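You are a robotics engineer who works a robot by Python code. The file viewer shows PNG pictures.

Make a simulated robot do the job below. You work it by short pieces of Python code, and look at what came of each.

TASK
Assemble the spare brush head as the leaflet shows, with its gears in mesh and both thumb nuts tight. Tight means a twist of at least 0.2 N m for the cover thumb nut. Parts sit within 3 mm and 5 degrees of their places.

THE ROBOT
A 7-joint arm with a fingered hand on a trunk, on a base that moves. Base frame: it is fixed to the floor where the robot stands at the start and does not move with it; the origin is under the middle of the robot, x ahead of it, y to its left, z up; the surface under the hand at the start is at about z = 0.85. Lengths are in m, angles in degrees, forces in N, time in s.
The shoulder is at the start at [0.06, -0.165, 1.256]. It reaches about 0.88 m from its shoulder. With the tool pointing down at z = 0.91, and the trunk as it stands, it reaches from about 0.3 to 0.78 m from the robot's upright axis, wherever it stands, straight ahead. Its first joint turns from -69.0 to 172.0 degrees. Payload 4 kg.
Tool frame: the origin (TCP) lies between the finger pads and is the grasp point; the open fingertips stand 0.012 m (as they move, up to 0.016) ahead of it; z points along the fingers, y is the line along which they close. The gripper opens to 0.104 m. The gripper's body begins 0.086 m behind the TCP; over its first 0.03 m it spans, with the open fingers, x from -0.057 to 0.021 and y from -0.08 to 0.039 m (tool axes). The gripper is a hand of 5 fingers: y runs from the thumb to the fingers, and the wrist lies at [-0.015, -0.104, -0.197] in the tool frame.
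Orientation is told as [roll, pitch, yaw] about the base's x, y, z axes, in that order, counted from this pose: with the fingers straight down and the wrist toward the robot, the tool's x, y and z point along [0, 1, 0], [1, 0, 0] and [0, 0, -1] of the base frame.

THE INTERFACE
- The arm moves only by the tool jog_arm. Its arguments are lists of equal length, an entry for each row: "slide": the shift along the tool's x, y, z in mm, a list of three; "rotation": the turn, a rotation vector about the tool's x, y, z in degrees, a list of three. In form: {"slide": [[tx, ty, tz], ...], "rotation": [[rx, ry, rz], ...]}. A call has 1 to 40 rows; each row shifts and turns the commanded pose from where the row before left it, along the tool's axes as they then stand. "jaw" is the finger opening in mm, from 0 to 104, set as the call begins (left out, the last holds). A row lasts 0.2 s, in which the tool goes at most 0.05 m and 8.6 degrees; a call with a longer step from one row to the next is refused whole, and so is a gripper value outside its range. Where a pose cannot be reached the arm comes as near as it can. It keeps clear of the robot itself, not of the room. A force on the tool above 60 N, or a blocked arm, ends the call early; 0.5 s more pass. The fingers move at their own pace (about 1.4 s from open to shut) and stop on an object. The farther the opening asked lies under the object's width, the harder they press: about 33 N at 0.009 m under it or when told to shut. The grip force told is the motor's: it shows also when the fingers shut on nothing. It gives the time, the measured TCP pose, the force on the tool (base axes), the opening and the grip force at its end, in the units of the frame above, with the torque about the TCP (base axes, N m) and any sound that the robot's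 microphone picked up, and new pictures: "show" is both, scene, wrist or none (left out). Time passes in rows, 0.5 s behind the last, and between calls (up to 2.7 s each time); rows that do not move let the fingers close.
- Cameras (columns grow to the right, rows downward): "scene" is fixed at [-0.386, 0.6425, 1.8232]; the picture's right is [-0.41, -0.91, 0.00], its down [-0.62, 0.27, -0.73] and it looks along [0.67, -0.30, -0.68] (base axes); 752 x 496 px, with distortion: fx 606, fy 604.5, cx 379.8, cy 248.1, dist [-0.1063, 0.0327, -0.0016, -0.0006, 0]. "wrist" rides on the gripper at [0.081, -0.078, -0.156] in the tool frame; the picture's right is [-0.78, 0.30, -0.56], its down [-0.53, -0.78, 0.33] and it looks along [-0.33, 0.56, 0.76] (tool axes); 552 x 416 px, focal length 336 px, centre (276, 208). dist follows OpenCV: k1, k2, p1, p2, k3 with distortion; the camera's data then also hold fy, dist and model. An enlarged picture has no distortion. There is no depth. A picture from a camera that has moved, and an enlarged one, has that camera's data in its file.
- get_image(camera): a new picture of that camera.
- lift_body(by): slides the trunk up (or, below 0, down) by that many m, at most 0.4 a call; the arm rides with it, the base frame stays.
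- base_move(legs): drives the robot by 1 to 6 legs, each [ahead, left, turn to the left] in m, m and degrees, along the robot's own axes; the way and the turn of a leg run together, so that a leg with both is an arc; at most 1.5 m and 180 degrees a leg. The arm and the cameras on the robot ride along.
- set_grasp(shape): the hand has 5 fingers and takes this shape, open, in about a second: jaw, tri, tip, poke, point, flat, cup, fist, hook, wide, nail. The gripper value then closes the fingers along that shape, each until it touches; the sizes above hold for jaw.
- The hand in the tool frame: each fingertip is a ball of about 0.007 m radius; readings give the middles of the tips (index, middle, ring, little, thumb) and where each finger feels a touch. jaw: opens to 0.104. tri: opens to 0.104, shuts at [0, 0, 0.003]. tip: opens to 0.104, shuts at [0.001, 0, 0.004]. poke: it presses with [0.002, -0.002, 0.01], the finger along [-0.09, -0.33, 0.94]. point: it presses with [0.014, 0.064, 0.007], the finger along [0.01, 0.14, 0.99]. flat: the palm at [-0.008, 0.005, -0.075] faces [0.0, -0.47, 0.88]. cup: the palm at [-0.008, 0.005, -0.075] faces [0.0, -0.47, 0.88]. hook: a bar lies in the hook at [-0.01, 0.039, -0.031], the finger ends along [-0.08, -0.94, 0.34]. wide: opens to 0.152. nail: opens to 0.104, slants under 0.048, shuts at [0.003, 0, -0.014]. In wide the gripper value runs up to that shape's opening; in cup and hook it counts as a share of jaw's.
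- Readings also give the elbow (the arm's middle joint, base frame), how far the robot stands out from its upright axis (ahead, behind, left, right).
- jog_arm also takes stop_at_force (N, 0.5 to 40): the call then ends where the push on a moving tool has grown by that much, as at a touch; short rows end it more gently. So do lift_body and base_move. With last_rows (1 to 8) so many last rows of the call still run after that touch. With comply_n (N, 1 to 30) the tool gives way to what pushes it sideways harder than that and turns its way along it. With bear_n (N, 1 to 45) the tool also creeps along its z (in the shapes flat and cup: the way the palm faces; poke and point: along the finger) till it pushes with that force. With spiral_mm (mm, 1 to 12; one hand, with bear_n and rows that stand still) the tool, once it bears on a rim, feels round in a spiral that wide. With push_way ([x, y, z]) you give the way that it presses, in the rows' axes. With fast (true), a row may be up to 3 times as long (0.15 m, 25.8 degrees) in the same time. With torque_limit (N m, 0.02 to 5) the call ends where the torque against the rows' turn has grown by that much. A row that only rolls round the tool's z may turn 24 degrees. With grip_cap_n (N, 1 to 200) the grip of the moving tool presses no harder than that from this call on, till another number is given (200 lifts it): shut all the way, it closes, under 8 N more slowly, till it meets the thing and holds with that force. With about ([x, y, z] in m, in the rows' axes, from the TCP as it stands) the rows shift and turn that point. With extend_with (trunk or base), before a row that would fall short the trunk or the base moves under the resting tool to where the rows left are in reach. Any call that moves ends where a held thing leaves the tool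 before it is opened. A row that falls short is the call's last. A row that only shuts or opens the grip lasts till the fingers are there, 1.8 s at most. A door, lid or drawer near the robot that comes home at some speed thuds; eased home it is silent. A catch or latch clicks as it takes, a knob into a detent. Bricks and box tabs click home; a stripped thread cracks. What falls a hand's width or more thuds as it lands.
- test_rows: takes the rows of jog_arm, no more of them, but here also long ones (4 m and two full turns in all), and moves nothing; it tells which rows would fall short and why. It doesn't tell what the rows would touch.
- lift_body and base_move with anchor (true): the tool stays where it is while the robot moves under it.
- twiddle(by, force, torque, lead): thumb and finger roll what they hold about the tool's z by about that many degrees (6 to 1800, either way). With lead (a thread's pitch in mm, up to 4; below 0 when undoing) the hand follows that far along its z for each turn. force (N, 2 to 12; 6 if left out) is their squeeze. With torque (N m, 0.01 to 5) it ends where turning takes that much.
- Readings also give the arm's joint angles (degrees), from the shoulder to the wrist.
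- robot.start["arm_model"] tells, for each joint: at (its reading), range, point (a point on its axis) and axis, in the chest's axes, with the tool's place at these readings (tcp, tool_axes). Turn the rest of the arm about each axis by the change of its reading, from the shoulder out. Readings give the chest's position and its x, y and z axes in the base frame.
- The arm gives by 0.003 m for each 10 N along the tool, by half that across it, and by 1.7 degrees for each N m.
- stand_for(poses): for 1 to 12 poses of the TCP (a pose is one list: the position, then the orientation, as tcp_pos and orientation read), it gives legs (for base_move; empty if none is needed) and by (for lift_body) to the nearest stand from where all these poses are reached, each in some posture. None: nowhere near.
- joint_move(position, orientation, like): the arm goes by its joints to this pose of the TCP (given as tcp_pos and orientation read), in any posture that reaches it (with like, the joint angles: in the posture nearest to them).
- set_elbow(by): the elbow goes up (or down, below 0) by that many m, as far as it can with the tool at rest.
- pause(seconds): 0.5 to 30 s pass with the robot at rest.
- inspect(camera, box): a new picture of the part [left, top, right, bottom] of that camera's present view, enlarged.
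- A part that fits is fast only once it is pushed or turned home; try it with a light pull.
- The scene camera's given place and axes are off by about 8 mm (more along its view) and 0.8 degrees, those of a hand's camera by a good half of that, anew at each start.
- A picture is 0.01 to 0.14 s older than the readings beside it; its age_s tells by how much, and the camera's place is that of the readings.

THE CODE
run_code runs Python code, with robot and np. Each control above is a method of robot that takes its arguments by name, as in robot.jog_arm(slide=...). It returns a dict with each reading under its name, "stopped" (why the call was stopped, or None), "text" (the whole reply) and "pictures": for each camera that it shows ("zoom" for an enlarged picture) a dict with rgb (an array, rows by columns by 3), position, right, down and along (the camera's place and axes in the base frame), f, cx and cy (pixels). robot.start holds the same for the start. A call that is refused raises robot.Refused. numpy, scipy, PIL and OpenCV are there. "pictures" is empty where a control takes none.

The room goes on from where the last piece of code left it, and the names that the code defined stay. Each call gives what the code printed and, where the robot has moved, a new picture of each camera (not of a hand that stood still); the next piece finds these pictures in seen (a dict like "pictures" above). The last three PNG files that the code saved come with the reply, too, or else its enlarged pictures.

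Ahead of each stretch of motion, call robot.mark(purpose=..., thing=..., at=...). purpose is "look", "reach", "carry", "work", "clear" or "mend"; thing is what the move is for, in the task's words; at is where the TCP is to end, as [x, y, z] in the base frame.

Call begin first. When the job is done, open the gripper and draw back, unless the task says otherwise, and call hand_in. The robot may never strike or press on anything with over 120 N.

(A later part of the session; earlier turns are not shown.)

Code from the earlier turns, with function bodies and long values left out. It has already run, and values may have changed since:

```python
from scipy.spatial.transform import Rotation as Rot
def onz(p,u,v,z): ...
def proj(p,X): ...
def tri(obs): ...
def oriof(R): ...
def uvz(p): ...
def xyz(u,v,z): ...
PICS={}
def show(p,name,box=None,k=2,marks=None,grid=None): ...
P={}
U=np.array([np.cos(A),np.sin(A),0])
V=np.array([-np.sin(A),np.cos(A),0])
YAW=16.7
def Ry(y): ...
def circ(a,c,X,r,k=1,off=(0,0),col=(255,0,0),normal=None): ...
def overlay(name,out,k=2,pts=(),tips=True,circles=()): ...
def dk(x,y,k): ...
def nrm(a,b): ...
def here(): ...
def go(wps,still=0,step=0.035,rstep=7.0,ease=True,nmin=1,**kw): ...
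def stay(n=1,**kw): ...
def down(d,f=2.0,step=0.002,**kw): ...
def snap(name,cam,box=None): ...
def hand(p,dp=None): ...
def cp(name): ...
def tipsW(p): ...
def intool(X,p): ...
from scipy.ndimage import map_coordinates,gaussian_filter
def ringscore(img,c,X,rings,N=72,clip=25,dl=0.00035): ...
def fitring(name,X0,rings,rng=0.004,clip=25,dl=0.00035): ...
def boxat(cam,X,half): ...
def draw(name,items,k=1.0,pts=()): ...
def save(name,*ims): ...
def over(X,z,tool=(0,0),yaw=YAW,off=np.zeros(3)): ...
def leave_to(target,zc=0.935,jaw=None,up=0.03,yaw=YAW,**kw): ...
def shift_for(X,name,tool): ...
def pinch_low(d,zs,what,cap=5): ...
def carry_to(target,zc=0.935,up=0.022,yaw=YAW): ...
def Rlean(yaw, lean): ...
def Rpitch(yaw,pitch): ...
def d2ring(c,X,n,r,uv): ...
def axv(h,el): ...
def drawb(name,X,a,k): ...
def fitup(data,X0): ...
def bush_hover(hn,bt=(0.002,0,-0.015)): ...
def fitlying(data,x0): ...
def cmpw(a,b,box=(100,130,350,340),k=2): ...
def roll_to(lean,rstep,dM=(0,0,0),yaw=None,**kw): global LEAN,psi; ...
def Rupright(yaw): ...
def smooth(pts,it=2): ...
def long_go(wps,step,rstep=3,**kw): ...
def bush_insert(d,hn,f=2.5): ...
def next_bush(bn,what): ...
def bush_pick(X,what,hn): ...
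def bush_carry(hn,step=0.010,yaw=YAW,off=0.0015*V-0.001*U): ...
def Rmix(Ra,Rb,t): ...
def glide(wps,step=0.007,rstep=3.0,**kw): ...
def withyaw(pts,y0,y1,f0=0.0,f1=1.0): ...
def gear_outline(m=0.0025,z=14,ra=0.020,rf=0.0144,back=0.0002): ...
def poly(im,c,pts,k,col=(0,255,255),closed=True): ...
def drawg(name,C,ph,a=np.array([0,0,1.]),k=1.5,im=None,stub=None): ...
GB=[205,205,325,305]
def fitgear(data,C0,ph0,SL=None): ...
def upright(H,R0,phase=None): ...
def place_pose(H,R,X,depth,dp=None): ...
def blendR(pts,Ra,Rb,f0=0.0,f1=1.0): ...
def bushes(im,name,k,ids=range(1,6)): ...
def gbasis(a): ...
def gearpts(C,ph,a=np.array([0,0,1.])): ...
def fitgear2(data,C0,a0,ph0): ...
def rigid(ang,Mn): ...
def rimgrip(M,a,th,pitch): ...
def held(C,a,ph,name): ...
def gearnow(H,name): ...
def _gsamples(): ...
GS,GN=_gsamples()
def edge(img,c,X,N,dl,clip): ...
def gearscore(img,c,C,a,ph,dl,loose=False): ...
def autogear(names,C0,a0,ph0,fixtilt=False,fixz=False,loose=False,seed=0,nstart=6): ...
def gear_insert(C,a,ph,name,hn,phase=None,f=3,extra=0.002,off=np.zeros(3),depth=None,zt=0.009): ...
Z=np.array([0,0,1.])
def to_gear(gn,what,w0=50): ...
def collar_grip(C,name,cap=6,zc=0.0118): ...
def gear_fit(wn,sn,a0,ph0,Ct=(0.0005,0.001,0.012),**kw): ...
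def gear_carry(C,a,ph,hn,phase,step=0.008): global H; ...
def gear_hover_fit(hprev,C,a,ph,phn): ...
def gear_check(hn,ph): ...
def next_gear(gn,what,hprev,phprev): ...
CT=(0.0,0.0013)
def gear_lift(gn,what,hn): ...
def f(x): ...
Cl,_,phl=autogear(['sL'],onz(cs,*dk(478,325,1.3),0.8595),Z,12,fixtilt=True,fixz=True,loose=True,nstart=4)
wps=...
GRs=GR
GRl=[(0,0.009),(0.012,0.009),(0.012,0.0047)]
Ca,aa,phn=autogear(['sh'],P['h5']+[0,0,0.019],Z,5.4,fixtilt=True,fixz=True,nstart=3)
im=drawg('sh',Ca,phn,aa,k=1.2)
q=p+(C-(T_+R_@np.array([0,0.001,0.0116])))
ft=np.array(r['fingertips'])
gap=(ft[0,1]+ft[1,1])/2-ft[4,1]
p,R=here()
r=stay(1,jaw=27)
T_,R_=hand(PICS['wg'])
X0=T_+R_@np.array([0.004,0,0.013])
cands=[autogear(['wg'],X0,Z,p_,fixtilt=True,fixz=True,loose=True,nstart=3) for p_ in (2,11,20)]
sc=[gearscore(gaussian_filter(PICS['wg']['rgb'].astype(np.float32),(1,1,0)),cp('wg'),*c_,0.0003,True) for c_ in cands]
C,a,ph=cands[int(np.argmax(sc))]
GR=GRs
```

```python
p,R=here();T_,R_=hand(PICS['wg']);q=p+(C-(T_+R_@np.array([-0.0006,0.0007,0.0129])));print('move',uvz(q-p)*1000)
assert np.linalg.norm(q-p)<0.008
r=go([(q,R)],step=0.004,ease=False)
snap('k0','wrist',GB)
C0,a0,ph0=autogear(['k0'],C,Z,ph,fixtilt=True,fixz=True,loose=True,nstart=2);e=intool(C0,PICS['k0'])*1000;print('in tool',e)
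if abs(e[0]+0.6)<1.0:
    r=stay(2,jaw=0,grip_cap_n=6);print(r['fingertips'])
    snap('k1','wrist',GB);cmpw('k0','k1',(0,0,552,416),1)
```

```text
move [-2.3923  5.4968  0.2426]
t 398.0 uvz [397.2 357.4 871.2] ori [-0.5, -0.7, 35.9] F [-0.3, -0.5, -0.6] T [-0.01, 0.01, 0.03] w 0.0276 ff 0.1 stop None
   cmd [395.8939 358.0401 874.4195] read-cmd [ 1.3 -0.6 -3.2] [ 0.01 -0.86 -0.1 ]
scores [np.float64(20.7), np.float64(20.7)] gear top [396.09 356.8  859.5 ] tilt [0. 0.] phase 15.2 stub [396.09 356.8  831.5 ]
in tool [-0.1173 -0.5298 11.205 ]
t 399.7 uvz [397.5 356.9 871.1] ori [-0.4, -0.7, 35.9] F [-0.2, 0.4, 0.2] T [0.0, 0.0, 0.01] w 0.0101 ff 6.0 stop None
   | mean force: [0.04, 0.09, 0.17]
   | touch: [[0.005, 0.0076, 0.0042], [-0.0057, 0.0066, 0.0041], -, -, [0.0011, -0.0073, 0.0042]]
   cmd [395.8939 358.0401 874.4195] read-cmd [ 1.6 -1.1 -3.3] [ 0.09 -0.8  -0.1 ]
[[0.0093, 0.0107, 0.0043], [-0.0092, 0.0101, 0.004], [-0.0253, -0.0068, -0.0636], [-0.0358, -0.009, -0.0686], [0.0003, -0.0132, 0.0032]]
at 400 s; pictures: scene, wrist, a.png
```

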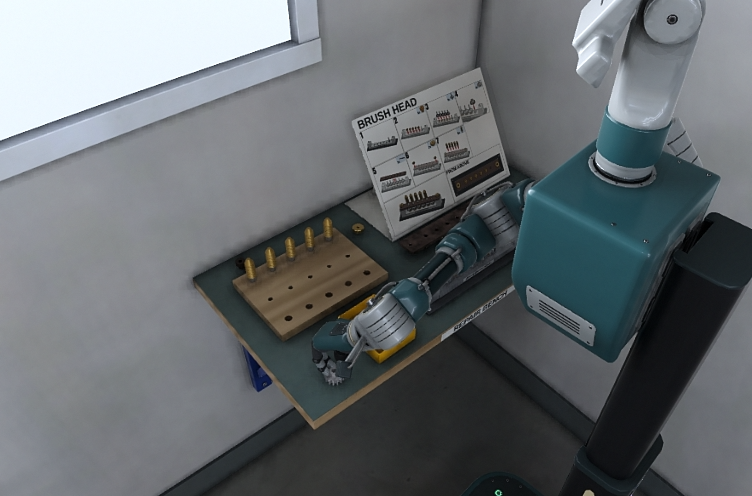

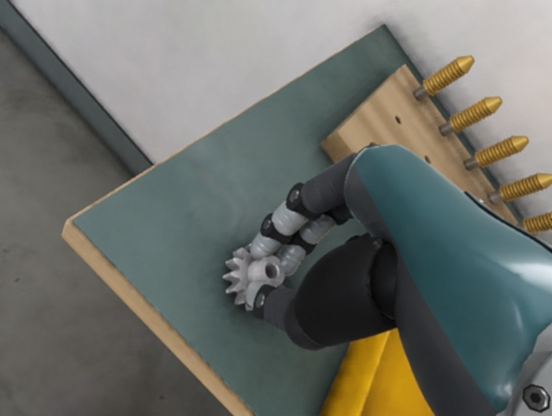

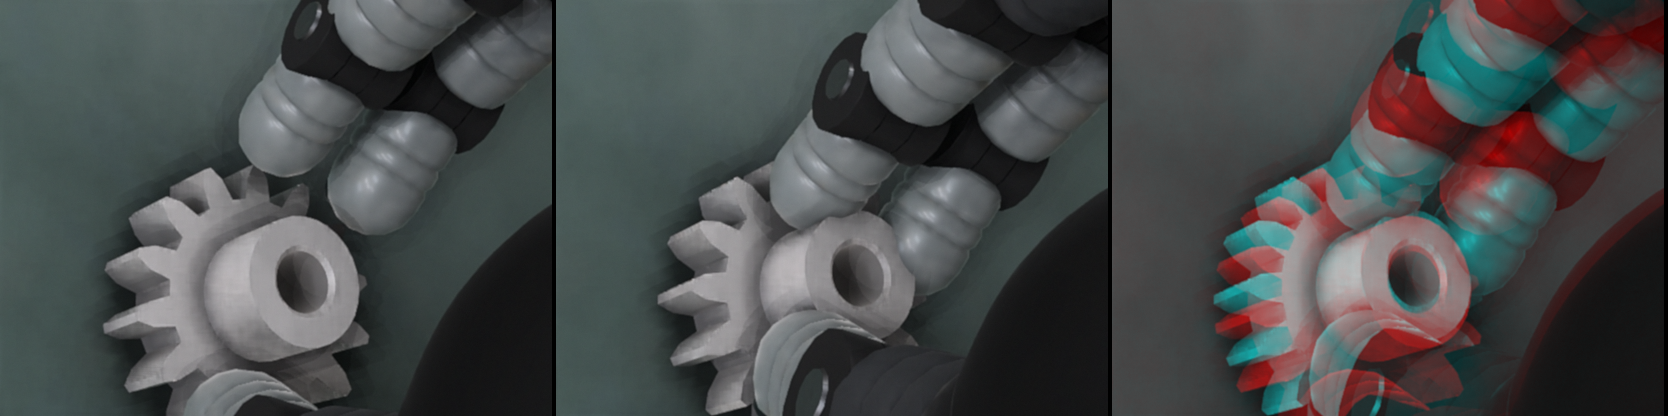

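```python
p,R=here()
robot.mark(purpose='carry',thing='loose gear',at=list(over(P['pin'],0.903,CT)))
r=go([(p+[0,0,0.016],R)],step=0.004,ease=False);print(r['fingertips'])
snap('k2','wrist',GB);snap('sg','scene',boxat('scene',Cl+[0,0,0.02],30))
cmpw('k1','k2',(0,0,552,416),1)
def loosescore(img,c,C,a,ph,dl,loose=True):
    s=_gearscore(img,c,C,a,ph,dl,True);e1,e2=gbasis(a)
    t=np.linspace(0,2*np.pi,36,endpoint=False)[:,None];E=np.cos(t)*e1+np.sin(t)*e2
    s+=0.5*edge(img,c,C+a*0.012+E*0.0089,E,dl,14).mean()+0.3*edge(img,c,C+a*0.012+E*0.0047,E,dl,20).mean()+0.3*edge(img,c,C+a*0.0114+E*0.0042,E,dl,25).mean()
    v=C-c['position'];f=-(v-a*(v@a));f/=np.linalg.norm(f)
    t=np.radians(ph);f1=np.cos(t)*e1+np.sin(t)*e2;f2=np.cross(a,f1);X=GS[:,:1]*f1+GS[:,1:]*f2;N=GN[:,:1]*f1+GN[:,1:]*f2
    m=(N@f>0.15)&(X@f>0.004)&(np.hypot(*GS.T)>0.0175)
    if m.sum()>3: s+=0.5*edge(img,c,C-a*0.010+X[m],N[m],dl,25).mean()
    return s
if '_gearscore' not in globals(): _gearscore=gearscore
def gearscore(img,c,C,a,ph,dl,loose=False): return loosescore(img,c,C,a,ph,dl) if loose else _gearscore(img,c,C,a,ph,dl)
def loose_fit(names,phs,Ct=(0.0,0.0005,0.0125),a0=Z,**kw):
    T_,R_=hand(PICS[names[0]]);cands=[autogear(names,T_+R_@np.array(Ct),a0,p_,fixz=True,loose=True,nstart=2,**kw) for p_ in phs]
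    sc=[sum(gearscore(gaussian_filter(PICS[n]['rgb'].astype(np.float32),(1,1,0)),cp(n),*c_,0.0003,True) for n in names) for c_ in cands]
    return cands[int(np.argmax(sc))]
def drawl(*a_,**k_):
    global GR
    GR=GRl;im=drawg(*a_,**k_);GR=GRs;return im
C,a,ph=loose_fit(['k2','sg'],(0,6,12,18));print(intool(C,PICS['k2'])*1000)
save('b.png',drawl('k2',C,ph,a),drawl('sg',C,ph,a,k=1.2))
```

```text
t 401.1 uvz [393.8 357.5 889.5] ori [-0.4, -0.6, 35.9] F [-0.6, -0.6, 0.1] T [-0.03, 0.0, 0.03] w 0.0102 ff 6.2 stop None
   | touch: [[0.0042, 0.008, 0.0039], [-0.006, 0.0078, 0.0035], -, -, [0.0012, -0.008, 0.0026]]
   cmd [395.8939 358.0401 890.4195] read-cmd [-2.1 -0.5 -0.9] [ 0.03 -0.72 -0.1 ]
[[0.0093, 0.0107, 0.0043], [-0.0092, 0.0101, 0.004], [-0.0253, -0.004, -0.0663], [-0.037, -0.0055, -0.0706], [0.0, -0.0128, 0.003]]
scores [np.float64(88.3), np.float64(67.1)] gear top [396.16 357.06 875.95] tilt [-1.2 -1.3] phase 8.5 stub [396.77 357.7  847.96]
scores [np.float64(88.2), np.float64(87.9)] gear top [396.1  357.16 875.95] tilt [-1.  -2.1] phase 8.6 stub [396.59 358.17 847.97]
scores [np.float64(88.1), np.float64(87.9)] gear top [396.18 357.07 875.95] tilt [-1.2 -1.4] phase 8.5 stub [396.74 357.74 847.96]
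scores [np.float64(68.9), np.float64(67.3)] gear top [395.98 356.69 875.95] tilt [-0.   0.6] phase 19.5 stub [396.   356.41 847.95]
[-0.6405  1.5703 12.5155]
at 401 s; pictures: scene, wrist, a.png, b.png
```

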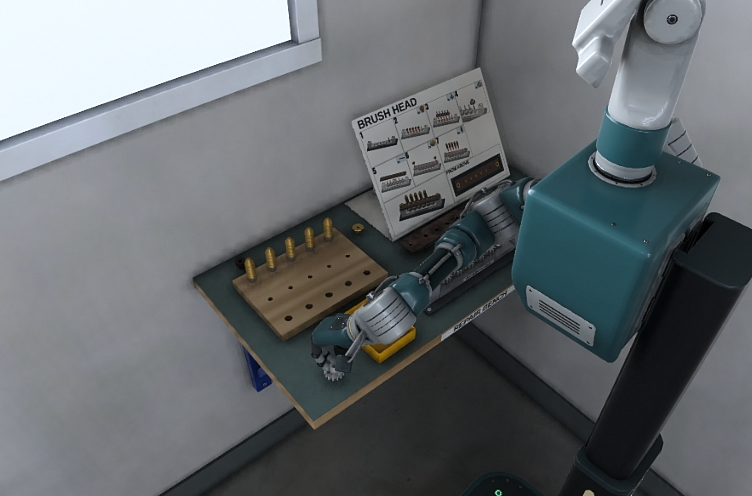

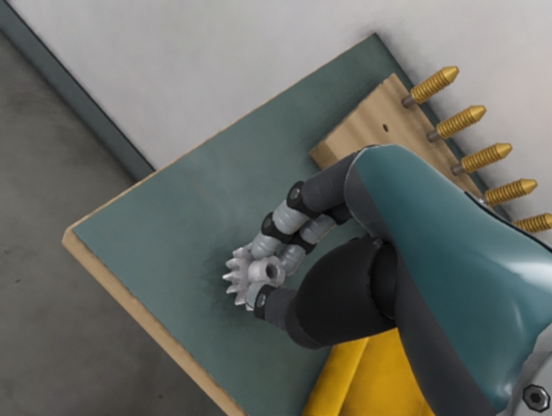

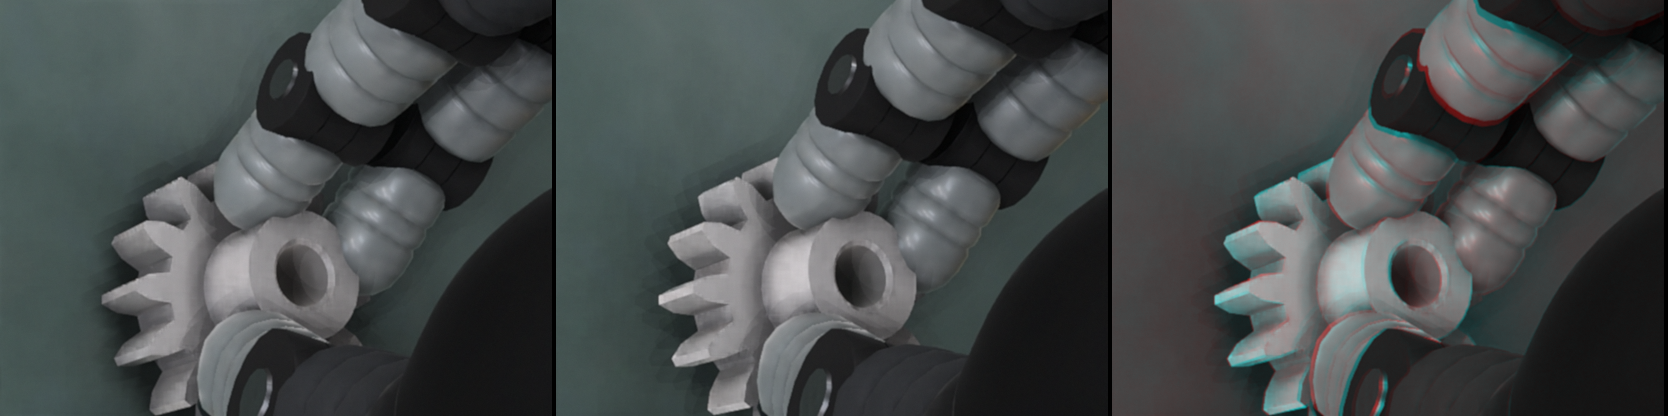

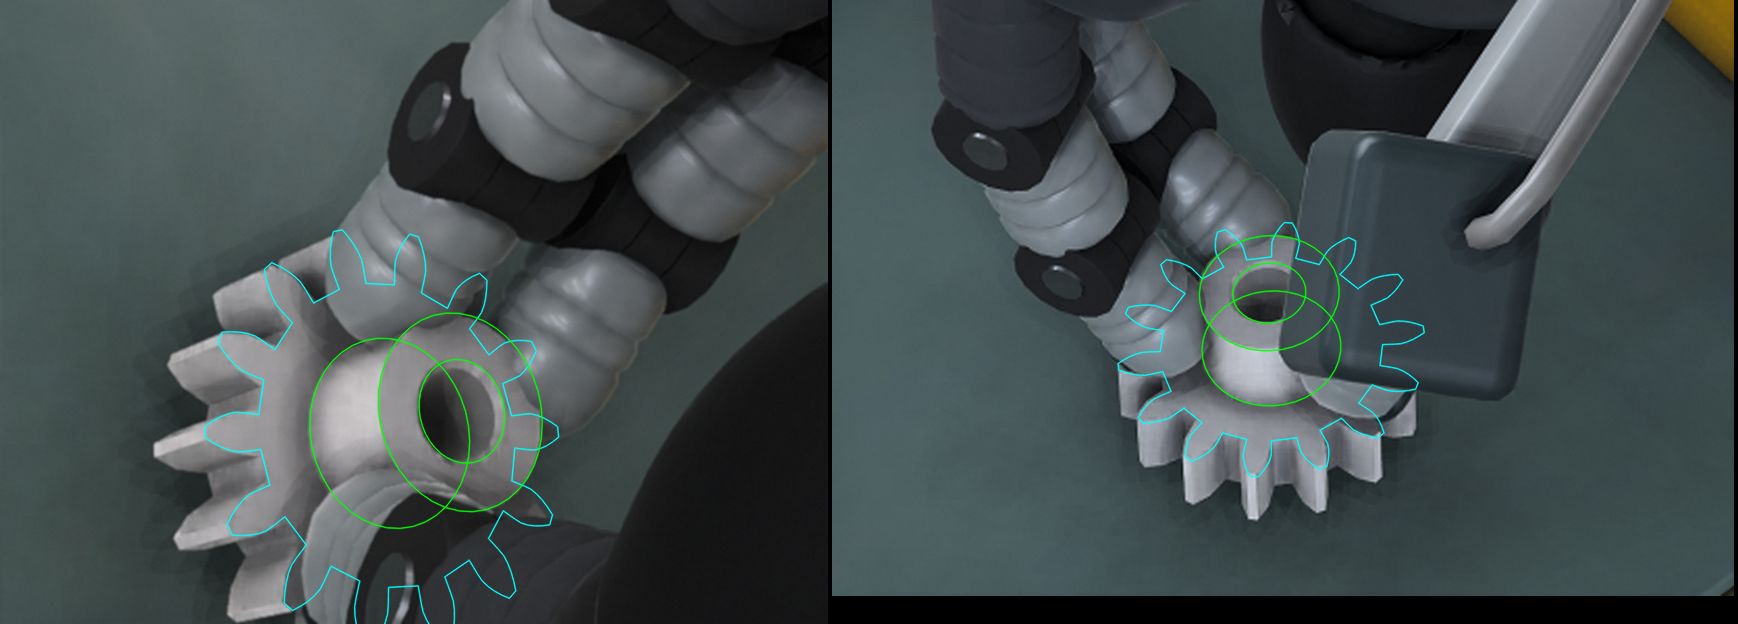

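```python
H=held(C,a,ph,'k2');p,R=here()
Rt=upright(H,Rot.from_rotvec([0,0,np.radians(-25.7)]).as_matrix()@R,8.2)
g=place_pose(H,Rt,P['pin']+[0,0,0.005],0.010,dp=xyz(0.0003,-0.0005,-0.001));print(uvz(g)*1000,oriof(Rt))
pts=smooth([p,xyz(.405,.335,.912),xyz(.46,.22,.917),xyz(.497,.09,.932),xyz(.497,-.08,.943),g+xyz(.028,.008,.002),g])
r=glide(blendR(pts,R,Rt,0.05,0.9),step=0.009)
snap('k3','wrist',GB);snap('wg','wrist',[140,190,330,333]);snap('sg','scene',boxat('scene',P['pin']+[0,0,-0.003]+0.01*V,32))
cmpw('k2','k3',(0,0,552,416),1)
C,a,ph=gearnow(H,'k3');print('carried',uvz(C-a*0.01)*1000,np.degrees(uvz(a)[:2]),ph%(360/14))
Cn,_,pn=autogear(['wg'],P['h5']+[0,0,0.019],Z,4.5,fixtilt=True,fixz=True,nstart=2)
Cn2,_,pn2=autogear(['sg'],P['h5']+[0,0,0.019],Z,4.5,fixtilt=True,fixz=True,nstart=2)
Cw,aw,pw=autogear(['k3'],C,a,ph,fixz=True,loose=True,nstart=3)
Cs_,as_,ps_=autogear(['sg'],C,a,ph,fixz=True,loose=True,nstart=3)
i1=drawl('wg',Cw,pw,aw,im=drawg('wg',Cn,pn,Z));i2=drawl('sg',Cs_,ps_,as_,k=1.2,im=drawg('sg',Cn2,pn2,Z,k=1.2))
for im,n,k in ((i1,'wg',1.5),(i2,'sg',1.2)):
    for dz,r_ in ((0,0.0028),(-0.0332,0.008)): circ(im,cp(n),P['pin']+[0,0,dz],r_,k,normal=Z,col=(255,0,255))
save('b.png',i1,i2);print(uvz(P['pin'])*1000)
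```

```text
[ 436.3536 -144.015   942.3418] [-1.1165  1.7165 10.0398]
t 408.0 uvz [488.5 105.1 930.4] ori [-0.7, 0.5, 22.6] F [-0.7, 0.4, 0.9] T [-0.03, -0.02, 0.0] w 0.0116 ff 6.1 stop None
   | touch: [[0.0046, 0.0084, 0.0045], [-0.0069, 0.0071, 0.0037], -, -, [0.0008, -0.0079, 0.0031]]
   cmd [489.6491 105.8356 929.6664] read-cmd [-1.2 -0.8  0.7] [-0.01 -0.52  0.34]
t 415.0 uvz [ 437.8 -144.3  943.5] ori [-0.9, 1.5, 10.5] F [0.2, -1.0, 0.7] T [-0.02, 0.03, 0.01] w 0.011 ff 5.7 stop None
   | touch: [[0.0034, 0.0078, 0.0039], [-0.0061, 0.0068, 0.0035], -, -, [0.0, -0.008, 0.0032]]
   cmd [ 436.3536 -144.015   942.3418] read-cmd [ 1.4 -0.3  1.2] [ 0.25 -0.17  0.45]
carried [ 438.1399 -146.066   920.6303] [ 0.4129 -0.3843] 8.669324219249539
scores [np.float64(39.5), np.float64(39.5)] gear top [ 437.58 -110.42  890.61] tilt [0. 0.] phase 4.2 stub [ 437.58 -110.42  862.61]
scores [np.float64(38.7), np.float64(38.2)] gear top [ 437.76 -110.53  890.61] tilt [0. 0.] phase 4.2 stub [ 437.76 -110.53  862.61]
scores [np.float64(46.4), np.float64(46.3), np.float64(46.1)] gear top [ 438.11 -146.31  930.63] tilt [0.6 0.7] phase 9.1 stub [ 437.81 -146.65  902.63]
scores [np.float64(46.3), np.float64(46.2), np.float64(45.9)] gear top [ 438.62 -146.58  930.63] tilt [0.3 0.2] phase 9.5 stub [ 438.46 -146.7   902.63]
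[ 437.8881 -145.5737  913.8171]
at 415 s; pictures: scene, wrist, a.png, b.png
```

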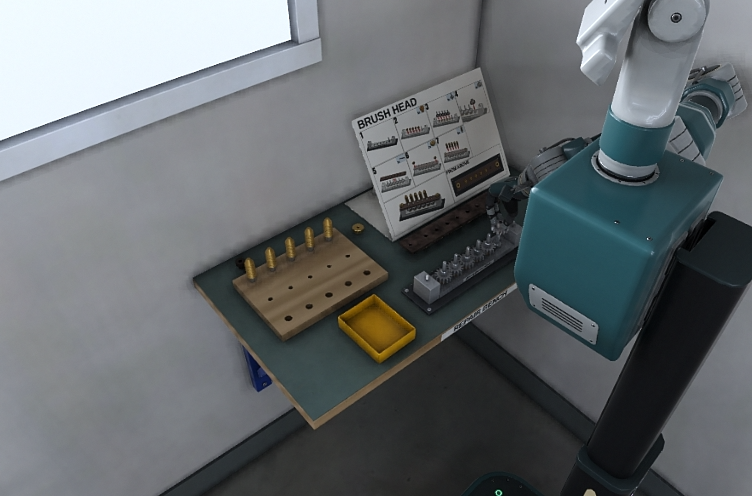

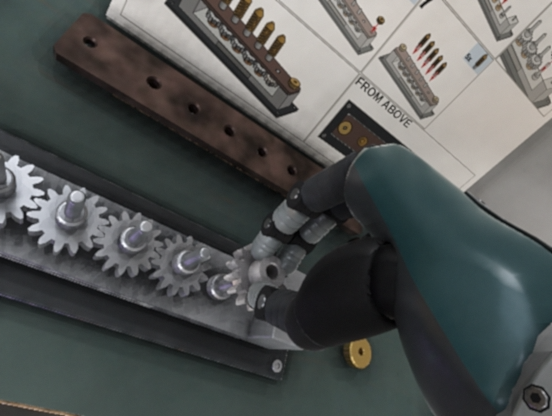

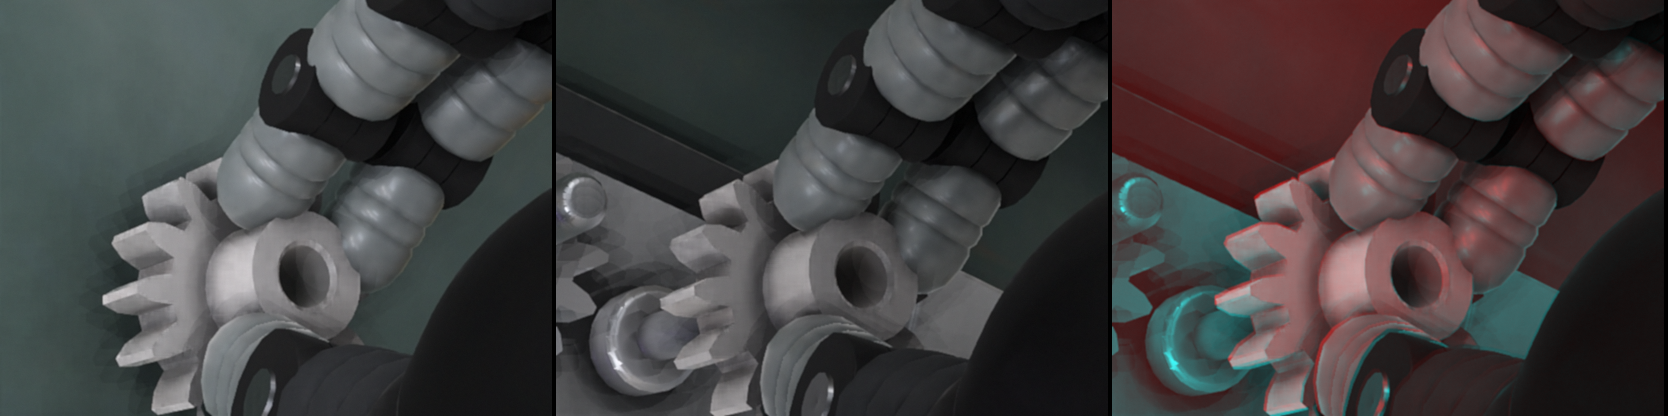

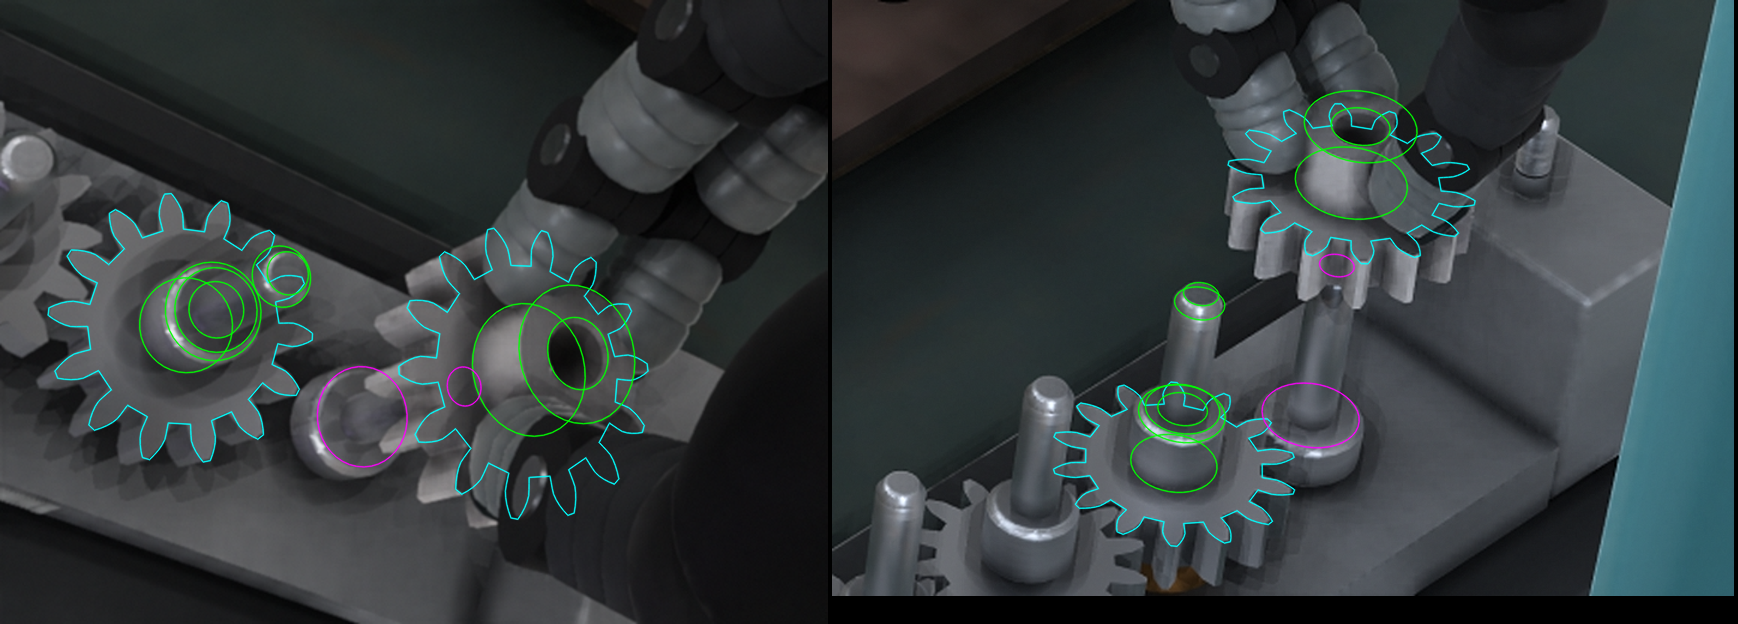

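```python
Cm=(Cw+Cs_)/2;am=nrm(np.radians(0.45),np.radians(0.3))
H=held(Cm,am,9.2,'k3');p,R=here();Rt=upright(H,R,8.6)
Xp=xyz(.43775,-.1455,0)
g0=place_pose(H,Rt,Xp+[0,0,0.9165],0.010);g1=place_pose(H,Rt,Xp+[0,0,0.8806-0.003],0.010);print(uvz(g0-p)*1000,g1[2]+0.003)
assert np.linalg.norm(g0-p)<0.007
r=go([(g0,Rt),(g1,Rt)],step=0.003,rstep=2,ease=False,stop_at_force=3)
snap('k4','wrist',[140,190,330,333]);snap('sg','scene',boxat('scene',P['pin']-[0,0,0.018]+0.012*V,30))
Cs=Xp+[0,0,0.8906]
save('b.png',drawl('k4',Cs,8.6,Z),drawl('sg',Cs,8.6,Z,k=1.2))
```

```text
[-0.6976  0.8931 -4.1339] 0.9023079063507946
t 418.7 uvz [ 438.5 -144.8  903.1] ori [-0.8, 1.0, 10.1] F [-1.9, -0.3, -0.6] T [0.01, -0.01, 0.03] w 0.011 ff 5.9 stop stopped in row 15: the force on the tool changed by as much as was asked; the commanded pose now lies on the row's line, as far along as the tool got
   | touch: [[0.0039, 0.008, 0.0039], [-0.0056, 0.0068, 0.0026], -, -, [0.0001, -0.0077, 0.0029]]
   cmd [ 435.656  -143.1219  903.0507] read-cmd [ 2.8 -1.7  0. ] [ 0.02 -0.3   0.65]
at 419 s; pictures: scene, wrist, b.png
```

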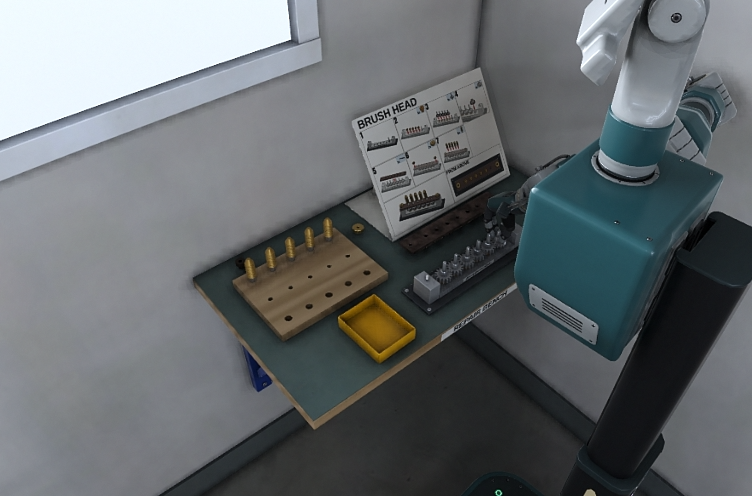

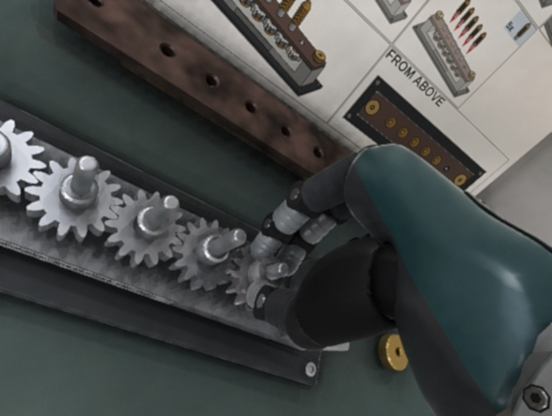

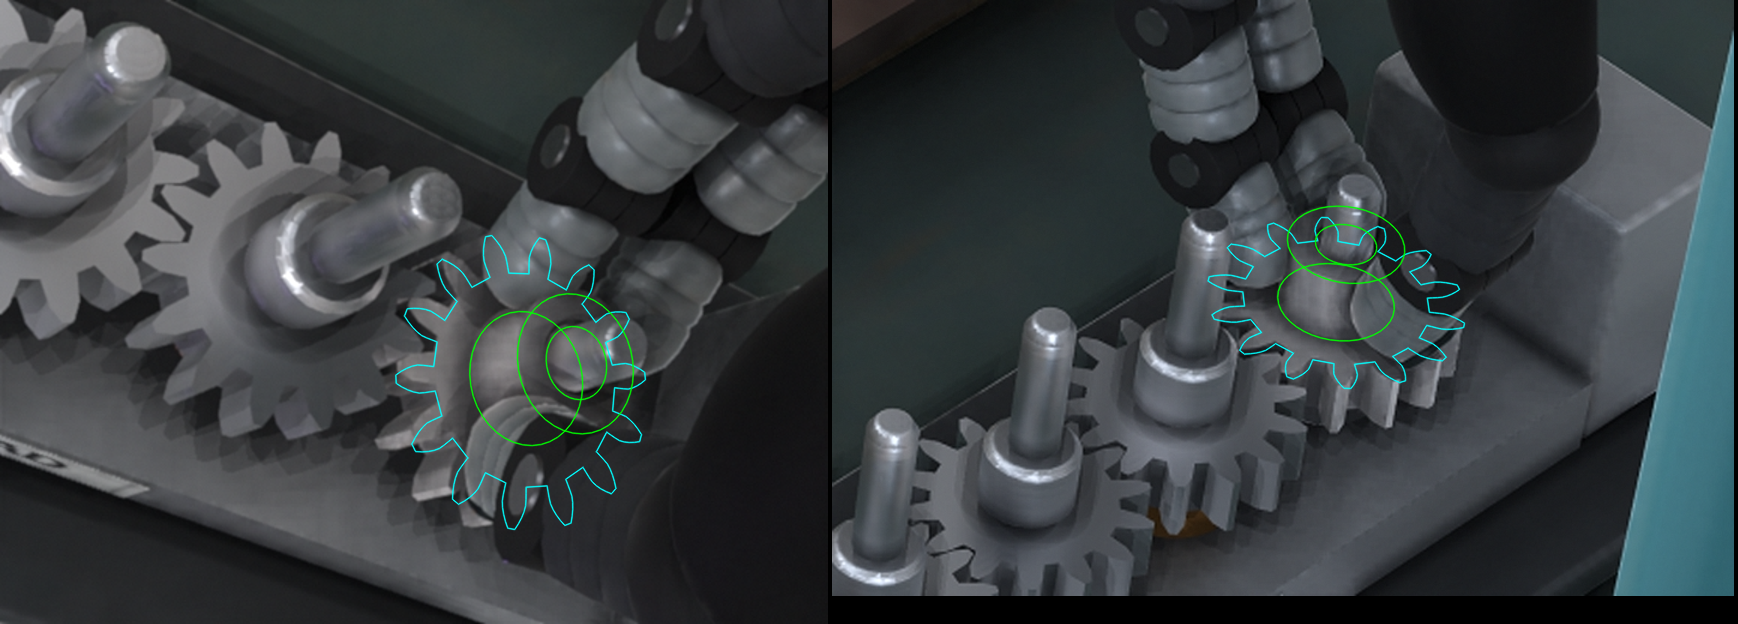

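```python
snap('wc1','wrist',[40,0,240,150]);snap('wc2','wrist',[190,60,390,210]);snap('sc1','scene',boxat('scene',xyz(.568,-.03,.868),30))
save('a.png',show(PICS['wc1'],None,k=1.5),show(PICS['wc2'],None,k=1.5))
snap('sc2','scene',boxat('scene',xyz(.568,-.19,.868),40))
save('b.png',show(PICS['sc1'],None,k=1.2),show(PICS['sc2'],None,k=1.2))
for k_ in ['cL','c1','c2','c3','c4','c5','c6','cR','sL','sR','pin']: print(k_,uvz(P[k_])*1000)
```

```text
cL [567.9776   8.9576 873.3695]
c1 [567.9418 -41.1285 873.3591]
c2 [568.4078 -76.1838 873.3634]
c3 [ 567.9809 -110.7707  873.3683]
c4 [ 567.9674 -146.1543  873.3664]
c5 [ 568.2461 -181.0212  873.3623]
c6 [ 568.0522 -215.905   873.3659]
cR [ 567.7033 -265.1632  873.3525]
sL [437.5792  79.1263 920.2638]
sR [ 437.5993 -194.2328  920.2459]
pin [ 437.8881 -145.5737  913.8171]
at 419 s; pictures: a.png, b.png
```

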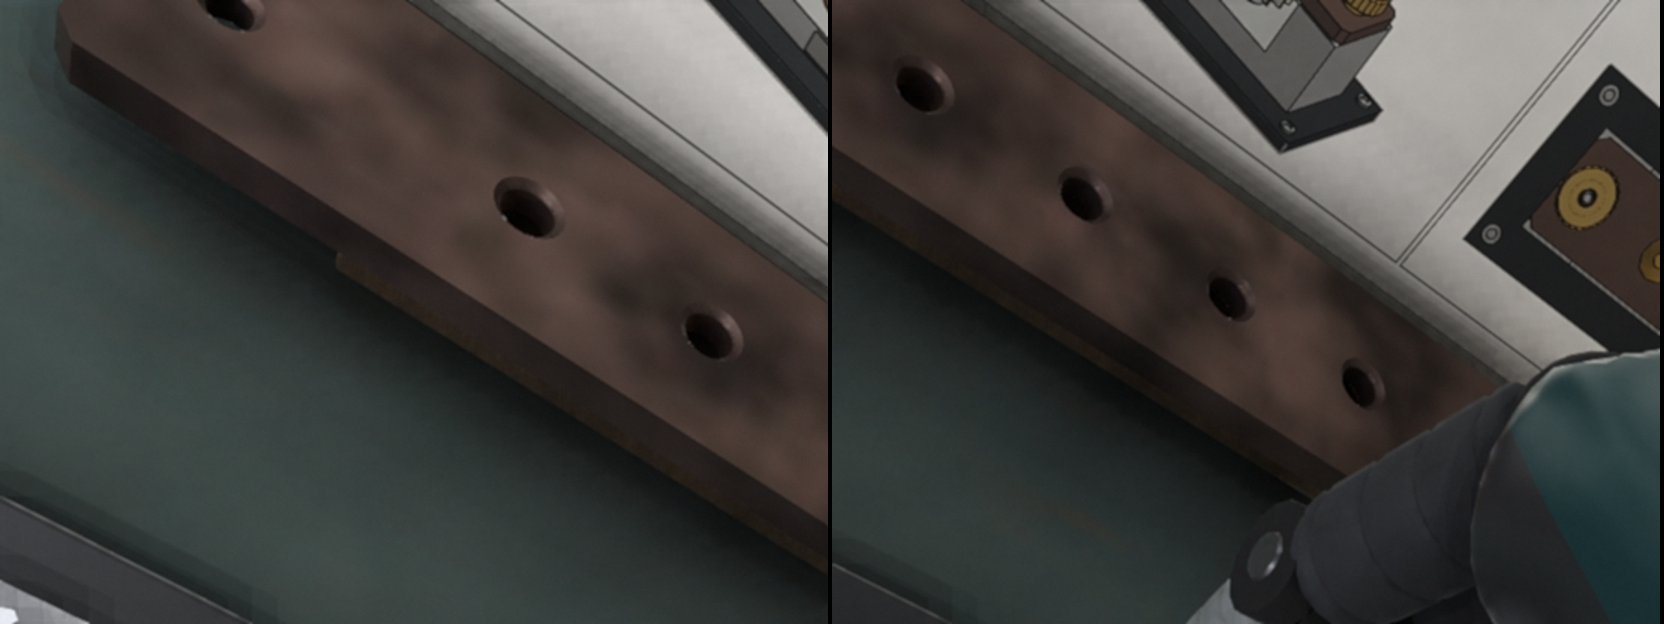

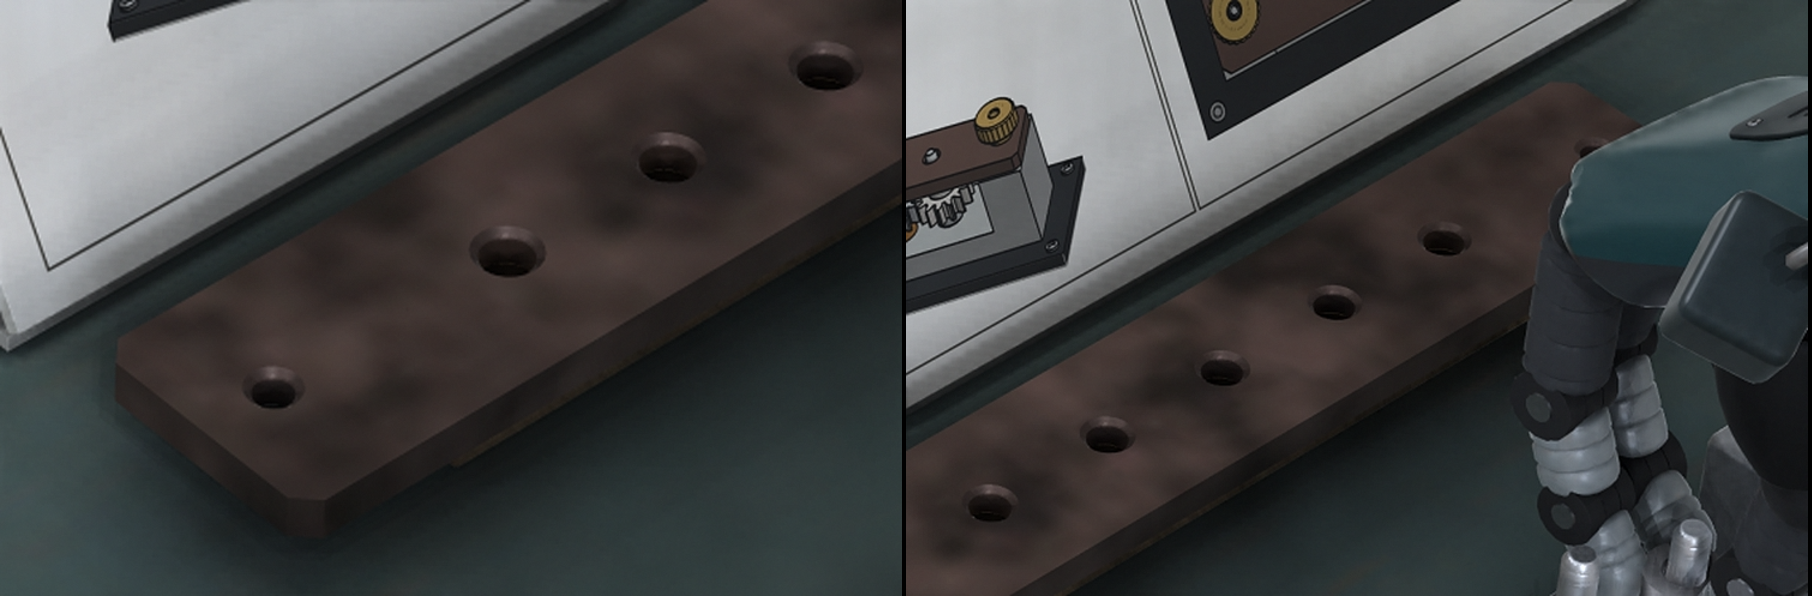

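```python
cs,cw=cp('sc1'),cp('wc1')
zt=0.8734
for nm,px in (('back-left corner a',(119,340)),('back-left b',(117,367)),('front-left a',(286,495)),('front-left b',(327,499)),('front edge',(900,163)),('back edge',(735,0))):
    print(nm,uvz(onz(cs,*dk(*px,1.2),zt))*1000)
Xa=onz(cs,*dk(327,499,1.2),zt)
for z in (0.866,0.865,0.864,0.863): print(z,(proj(cs,np.r_[Xa[:2],z])+.5)*1.2)
print('block corner',tri([(cs,*dk(456,467,1.2)),(cw,*dk(337,268,1.5))]),uvz(onz(cs,*dk(456,467,1.2),0.850))*1000,uvz(onz(cw,*dk(337,268,1.5),0.850))*1000)
print('wrist corner',uvz(onz(cw,*dk(72,46,1.5),zt))*1000,uvz(onz(cw,*dk(828,525,1.5),zt))*1000,uvz(onz(cw,*dk(828,303,1.5),zt))*1000,uvz(onz(cw,*dk(410,0,1.5),zt))*1000)
for nm,l,r_ in (('c1 chamfer',(470,252),(545,252)),('c1 bore',(479,258),(537,258)),('cL chamfer',(243,386),(304,386)),('cL bore',(251,392),(296,392))):
    print(nm,np.linalg.norm(onz(cs,*dk(*l,1.2),zt)-onz(cs,*dk(*r_,1.2),zt))*1000)
c2=cp('sc2');print('right back corner',uvz(onz(c2,*dk(645,83,1.2),zt))*1000,uvz(onz(c2,*dk(672,87,1.2),zt))*1000)
```

```text
back-left corner a [591.4876  19.8069 873.4   ]
back-left b [586.9939  24.1491 873.4   ]
front-left a [548.545   23.4235 873.4   ]
front-left b [543.8554  19.2137 873.4   ]
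front edge [ 543.1885 -103.048   873.4   ]
back edge [ 589.0308 -110.9128  873.4   ]
0.866 [326.5393 534.7971]
0.865 [326.3095 539.519 ]
0.864 [326.0799 544.2363]
0.863 [325.8506 548.949 ]
block corner (array([0.5367, 0.1412, 0.8495]), [np.float64(2.1840739408930782e-05), np.float64(2.184073940890452e-05)]) [554.1787 -18.5693 850.    ] [554.1836 -19.0526 850.    ]
wrist corner [543.0115  19.0349 873.4   ] [ 543.9247 -107.6161  873.4   ] [591.8954 -92.6871 873.4   ] [592.4327  -9.3902 873.4   ]
c1 chamfer 11.808698396519656
c1 bore 9.125441140937792
cL chamfer 9.453480437299628
cL bore 6.968906961795478
right back corner [ 591.3533 -275.7744  873.4   ] [ 586.3532 -279.4083  873.4   ]
at 419 s; pictures: none, as the robot has not moved
```

```python
CM=xyz(.5677,-.1280,.8694)
p,R=here();R1=Ry(YAW)
robot.mark(purpose='clear',thing='loose gear',at=[p[0],p[1],0.935])
stay(1,jaw=27)
r=go([(p+[0,0,0.026],R),(p+xyz(.008,0,.036),Rmix(R,R1,0.2))],step=0.018)
g=np.r_[(CM-0.001*U+0.0005*V)[:2],0.897]
robot.mark(purpose='reach',thing='cover',at=[g[0],g[1],0.872])
r=go([(xyz(.49,-.137,.944),Rmix(R,R1,0.6)),(g+xyz(-.02,-.002,.03),R1),(g+xyz(-.003,0,.012),R1),(g,R1)],step=0.018,jaw=59)
snap('wc0','wrist');snap('wc1','wrist',[120,150,340,320]);snap('sc1','scene',boxat('scene',CM+[0,0,0.01],45));snap('sh','scene',boxat('scene',P['h3']+[0,0,0.03],55))
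overlay('wc1','a.png',k=1.5,pts=['c1','c2','c3','c4']);overlay('sc1','b.png',k=1.2,pts=['c1','c2','c3','c4','c5','c6','cR'])
save('c.png',show(PICS['sh'],None,k=2,marks=[proj(cp('sh'),P['h%d'%i]+[0,0,0.056]) for i in range(1,6)]+[proj(cp('sh'),P[n]) for n in ('pin','sL','sR')]))
```

```text
t 420.2 uvz [ 438.9 -144.9  903.2] ori [-0.8, 0.9, 10.1] F [0.9, 0.5, 0.3] T [0.01, -0.02, -0.03] w 0.0274 ff 0.0 stop None
   | mean force: [-0.45, 0.14, -0.1]
   cmd [ 435.656  -143.1219  903.0507] read-cmd [ 3.2 -1.8  0.1] [ 0.04 -0.4   0.65]
t 421.6 uvz [ 445.3 -144.   939.6] ori [-0.8, 0.9, 11.0] F [0.3, 0.3, 0.1] T [0.01, 0.01, 0.0] w 0.0274 ff 0.1 stop None
   cmd [ 443.656  -143.1219  939.0507] read-cmd [ 1.6 -0.9  0.5] [-0.16 -0.18  0.1 ]
t 424.8 uvz [ 567.7 -127.2  898.2] ori [-0.1, -0.3, 17.1] F [0.0, -0.3, -0.4] T [0.03, 0.0, -0.04] w 0.0561 ff 0.0 stop None
   cmd [ 566.7 -127.5  897. ] read-cmd [1.  0.3 1.2] [-0.01 -0.32  0.4 ]
at 425 s; pictures: scene, wrist, a.png, b.png, c.png
```

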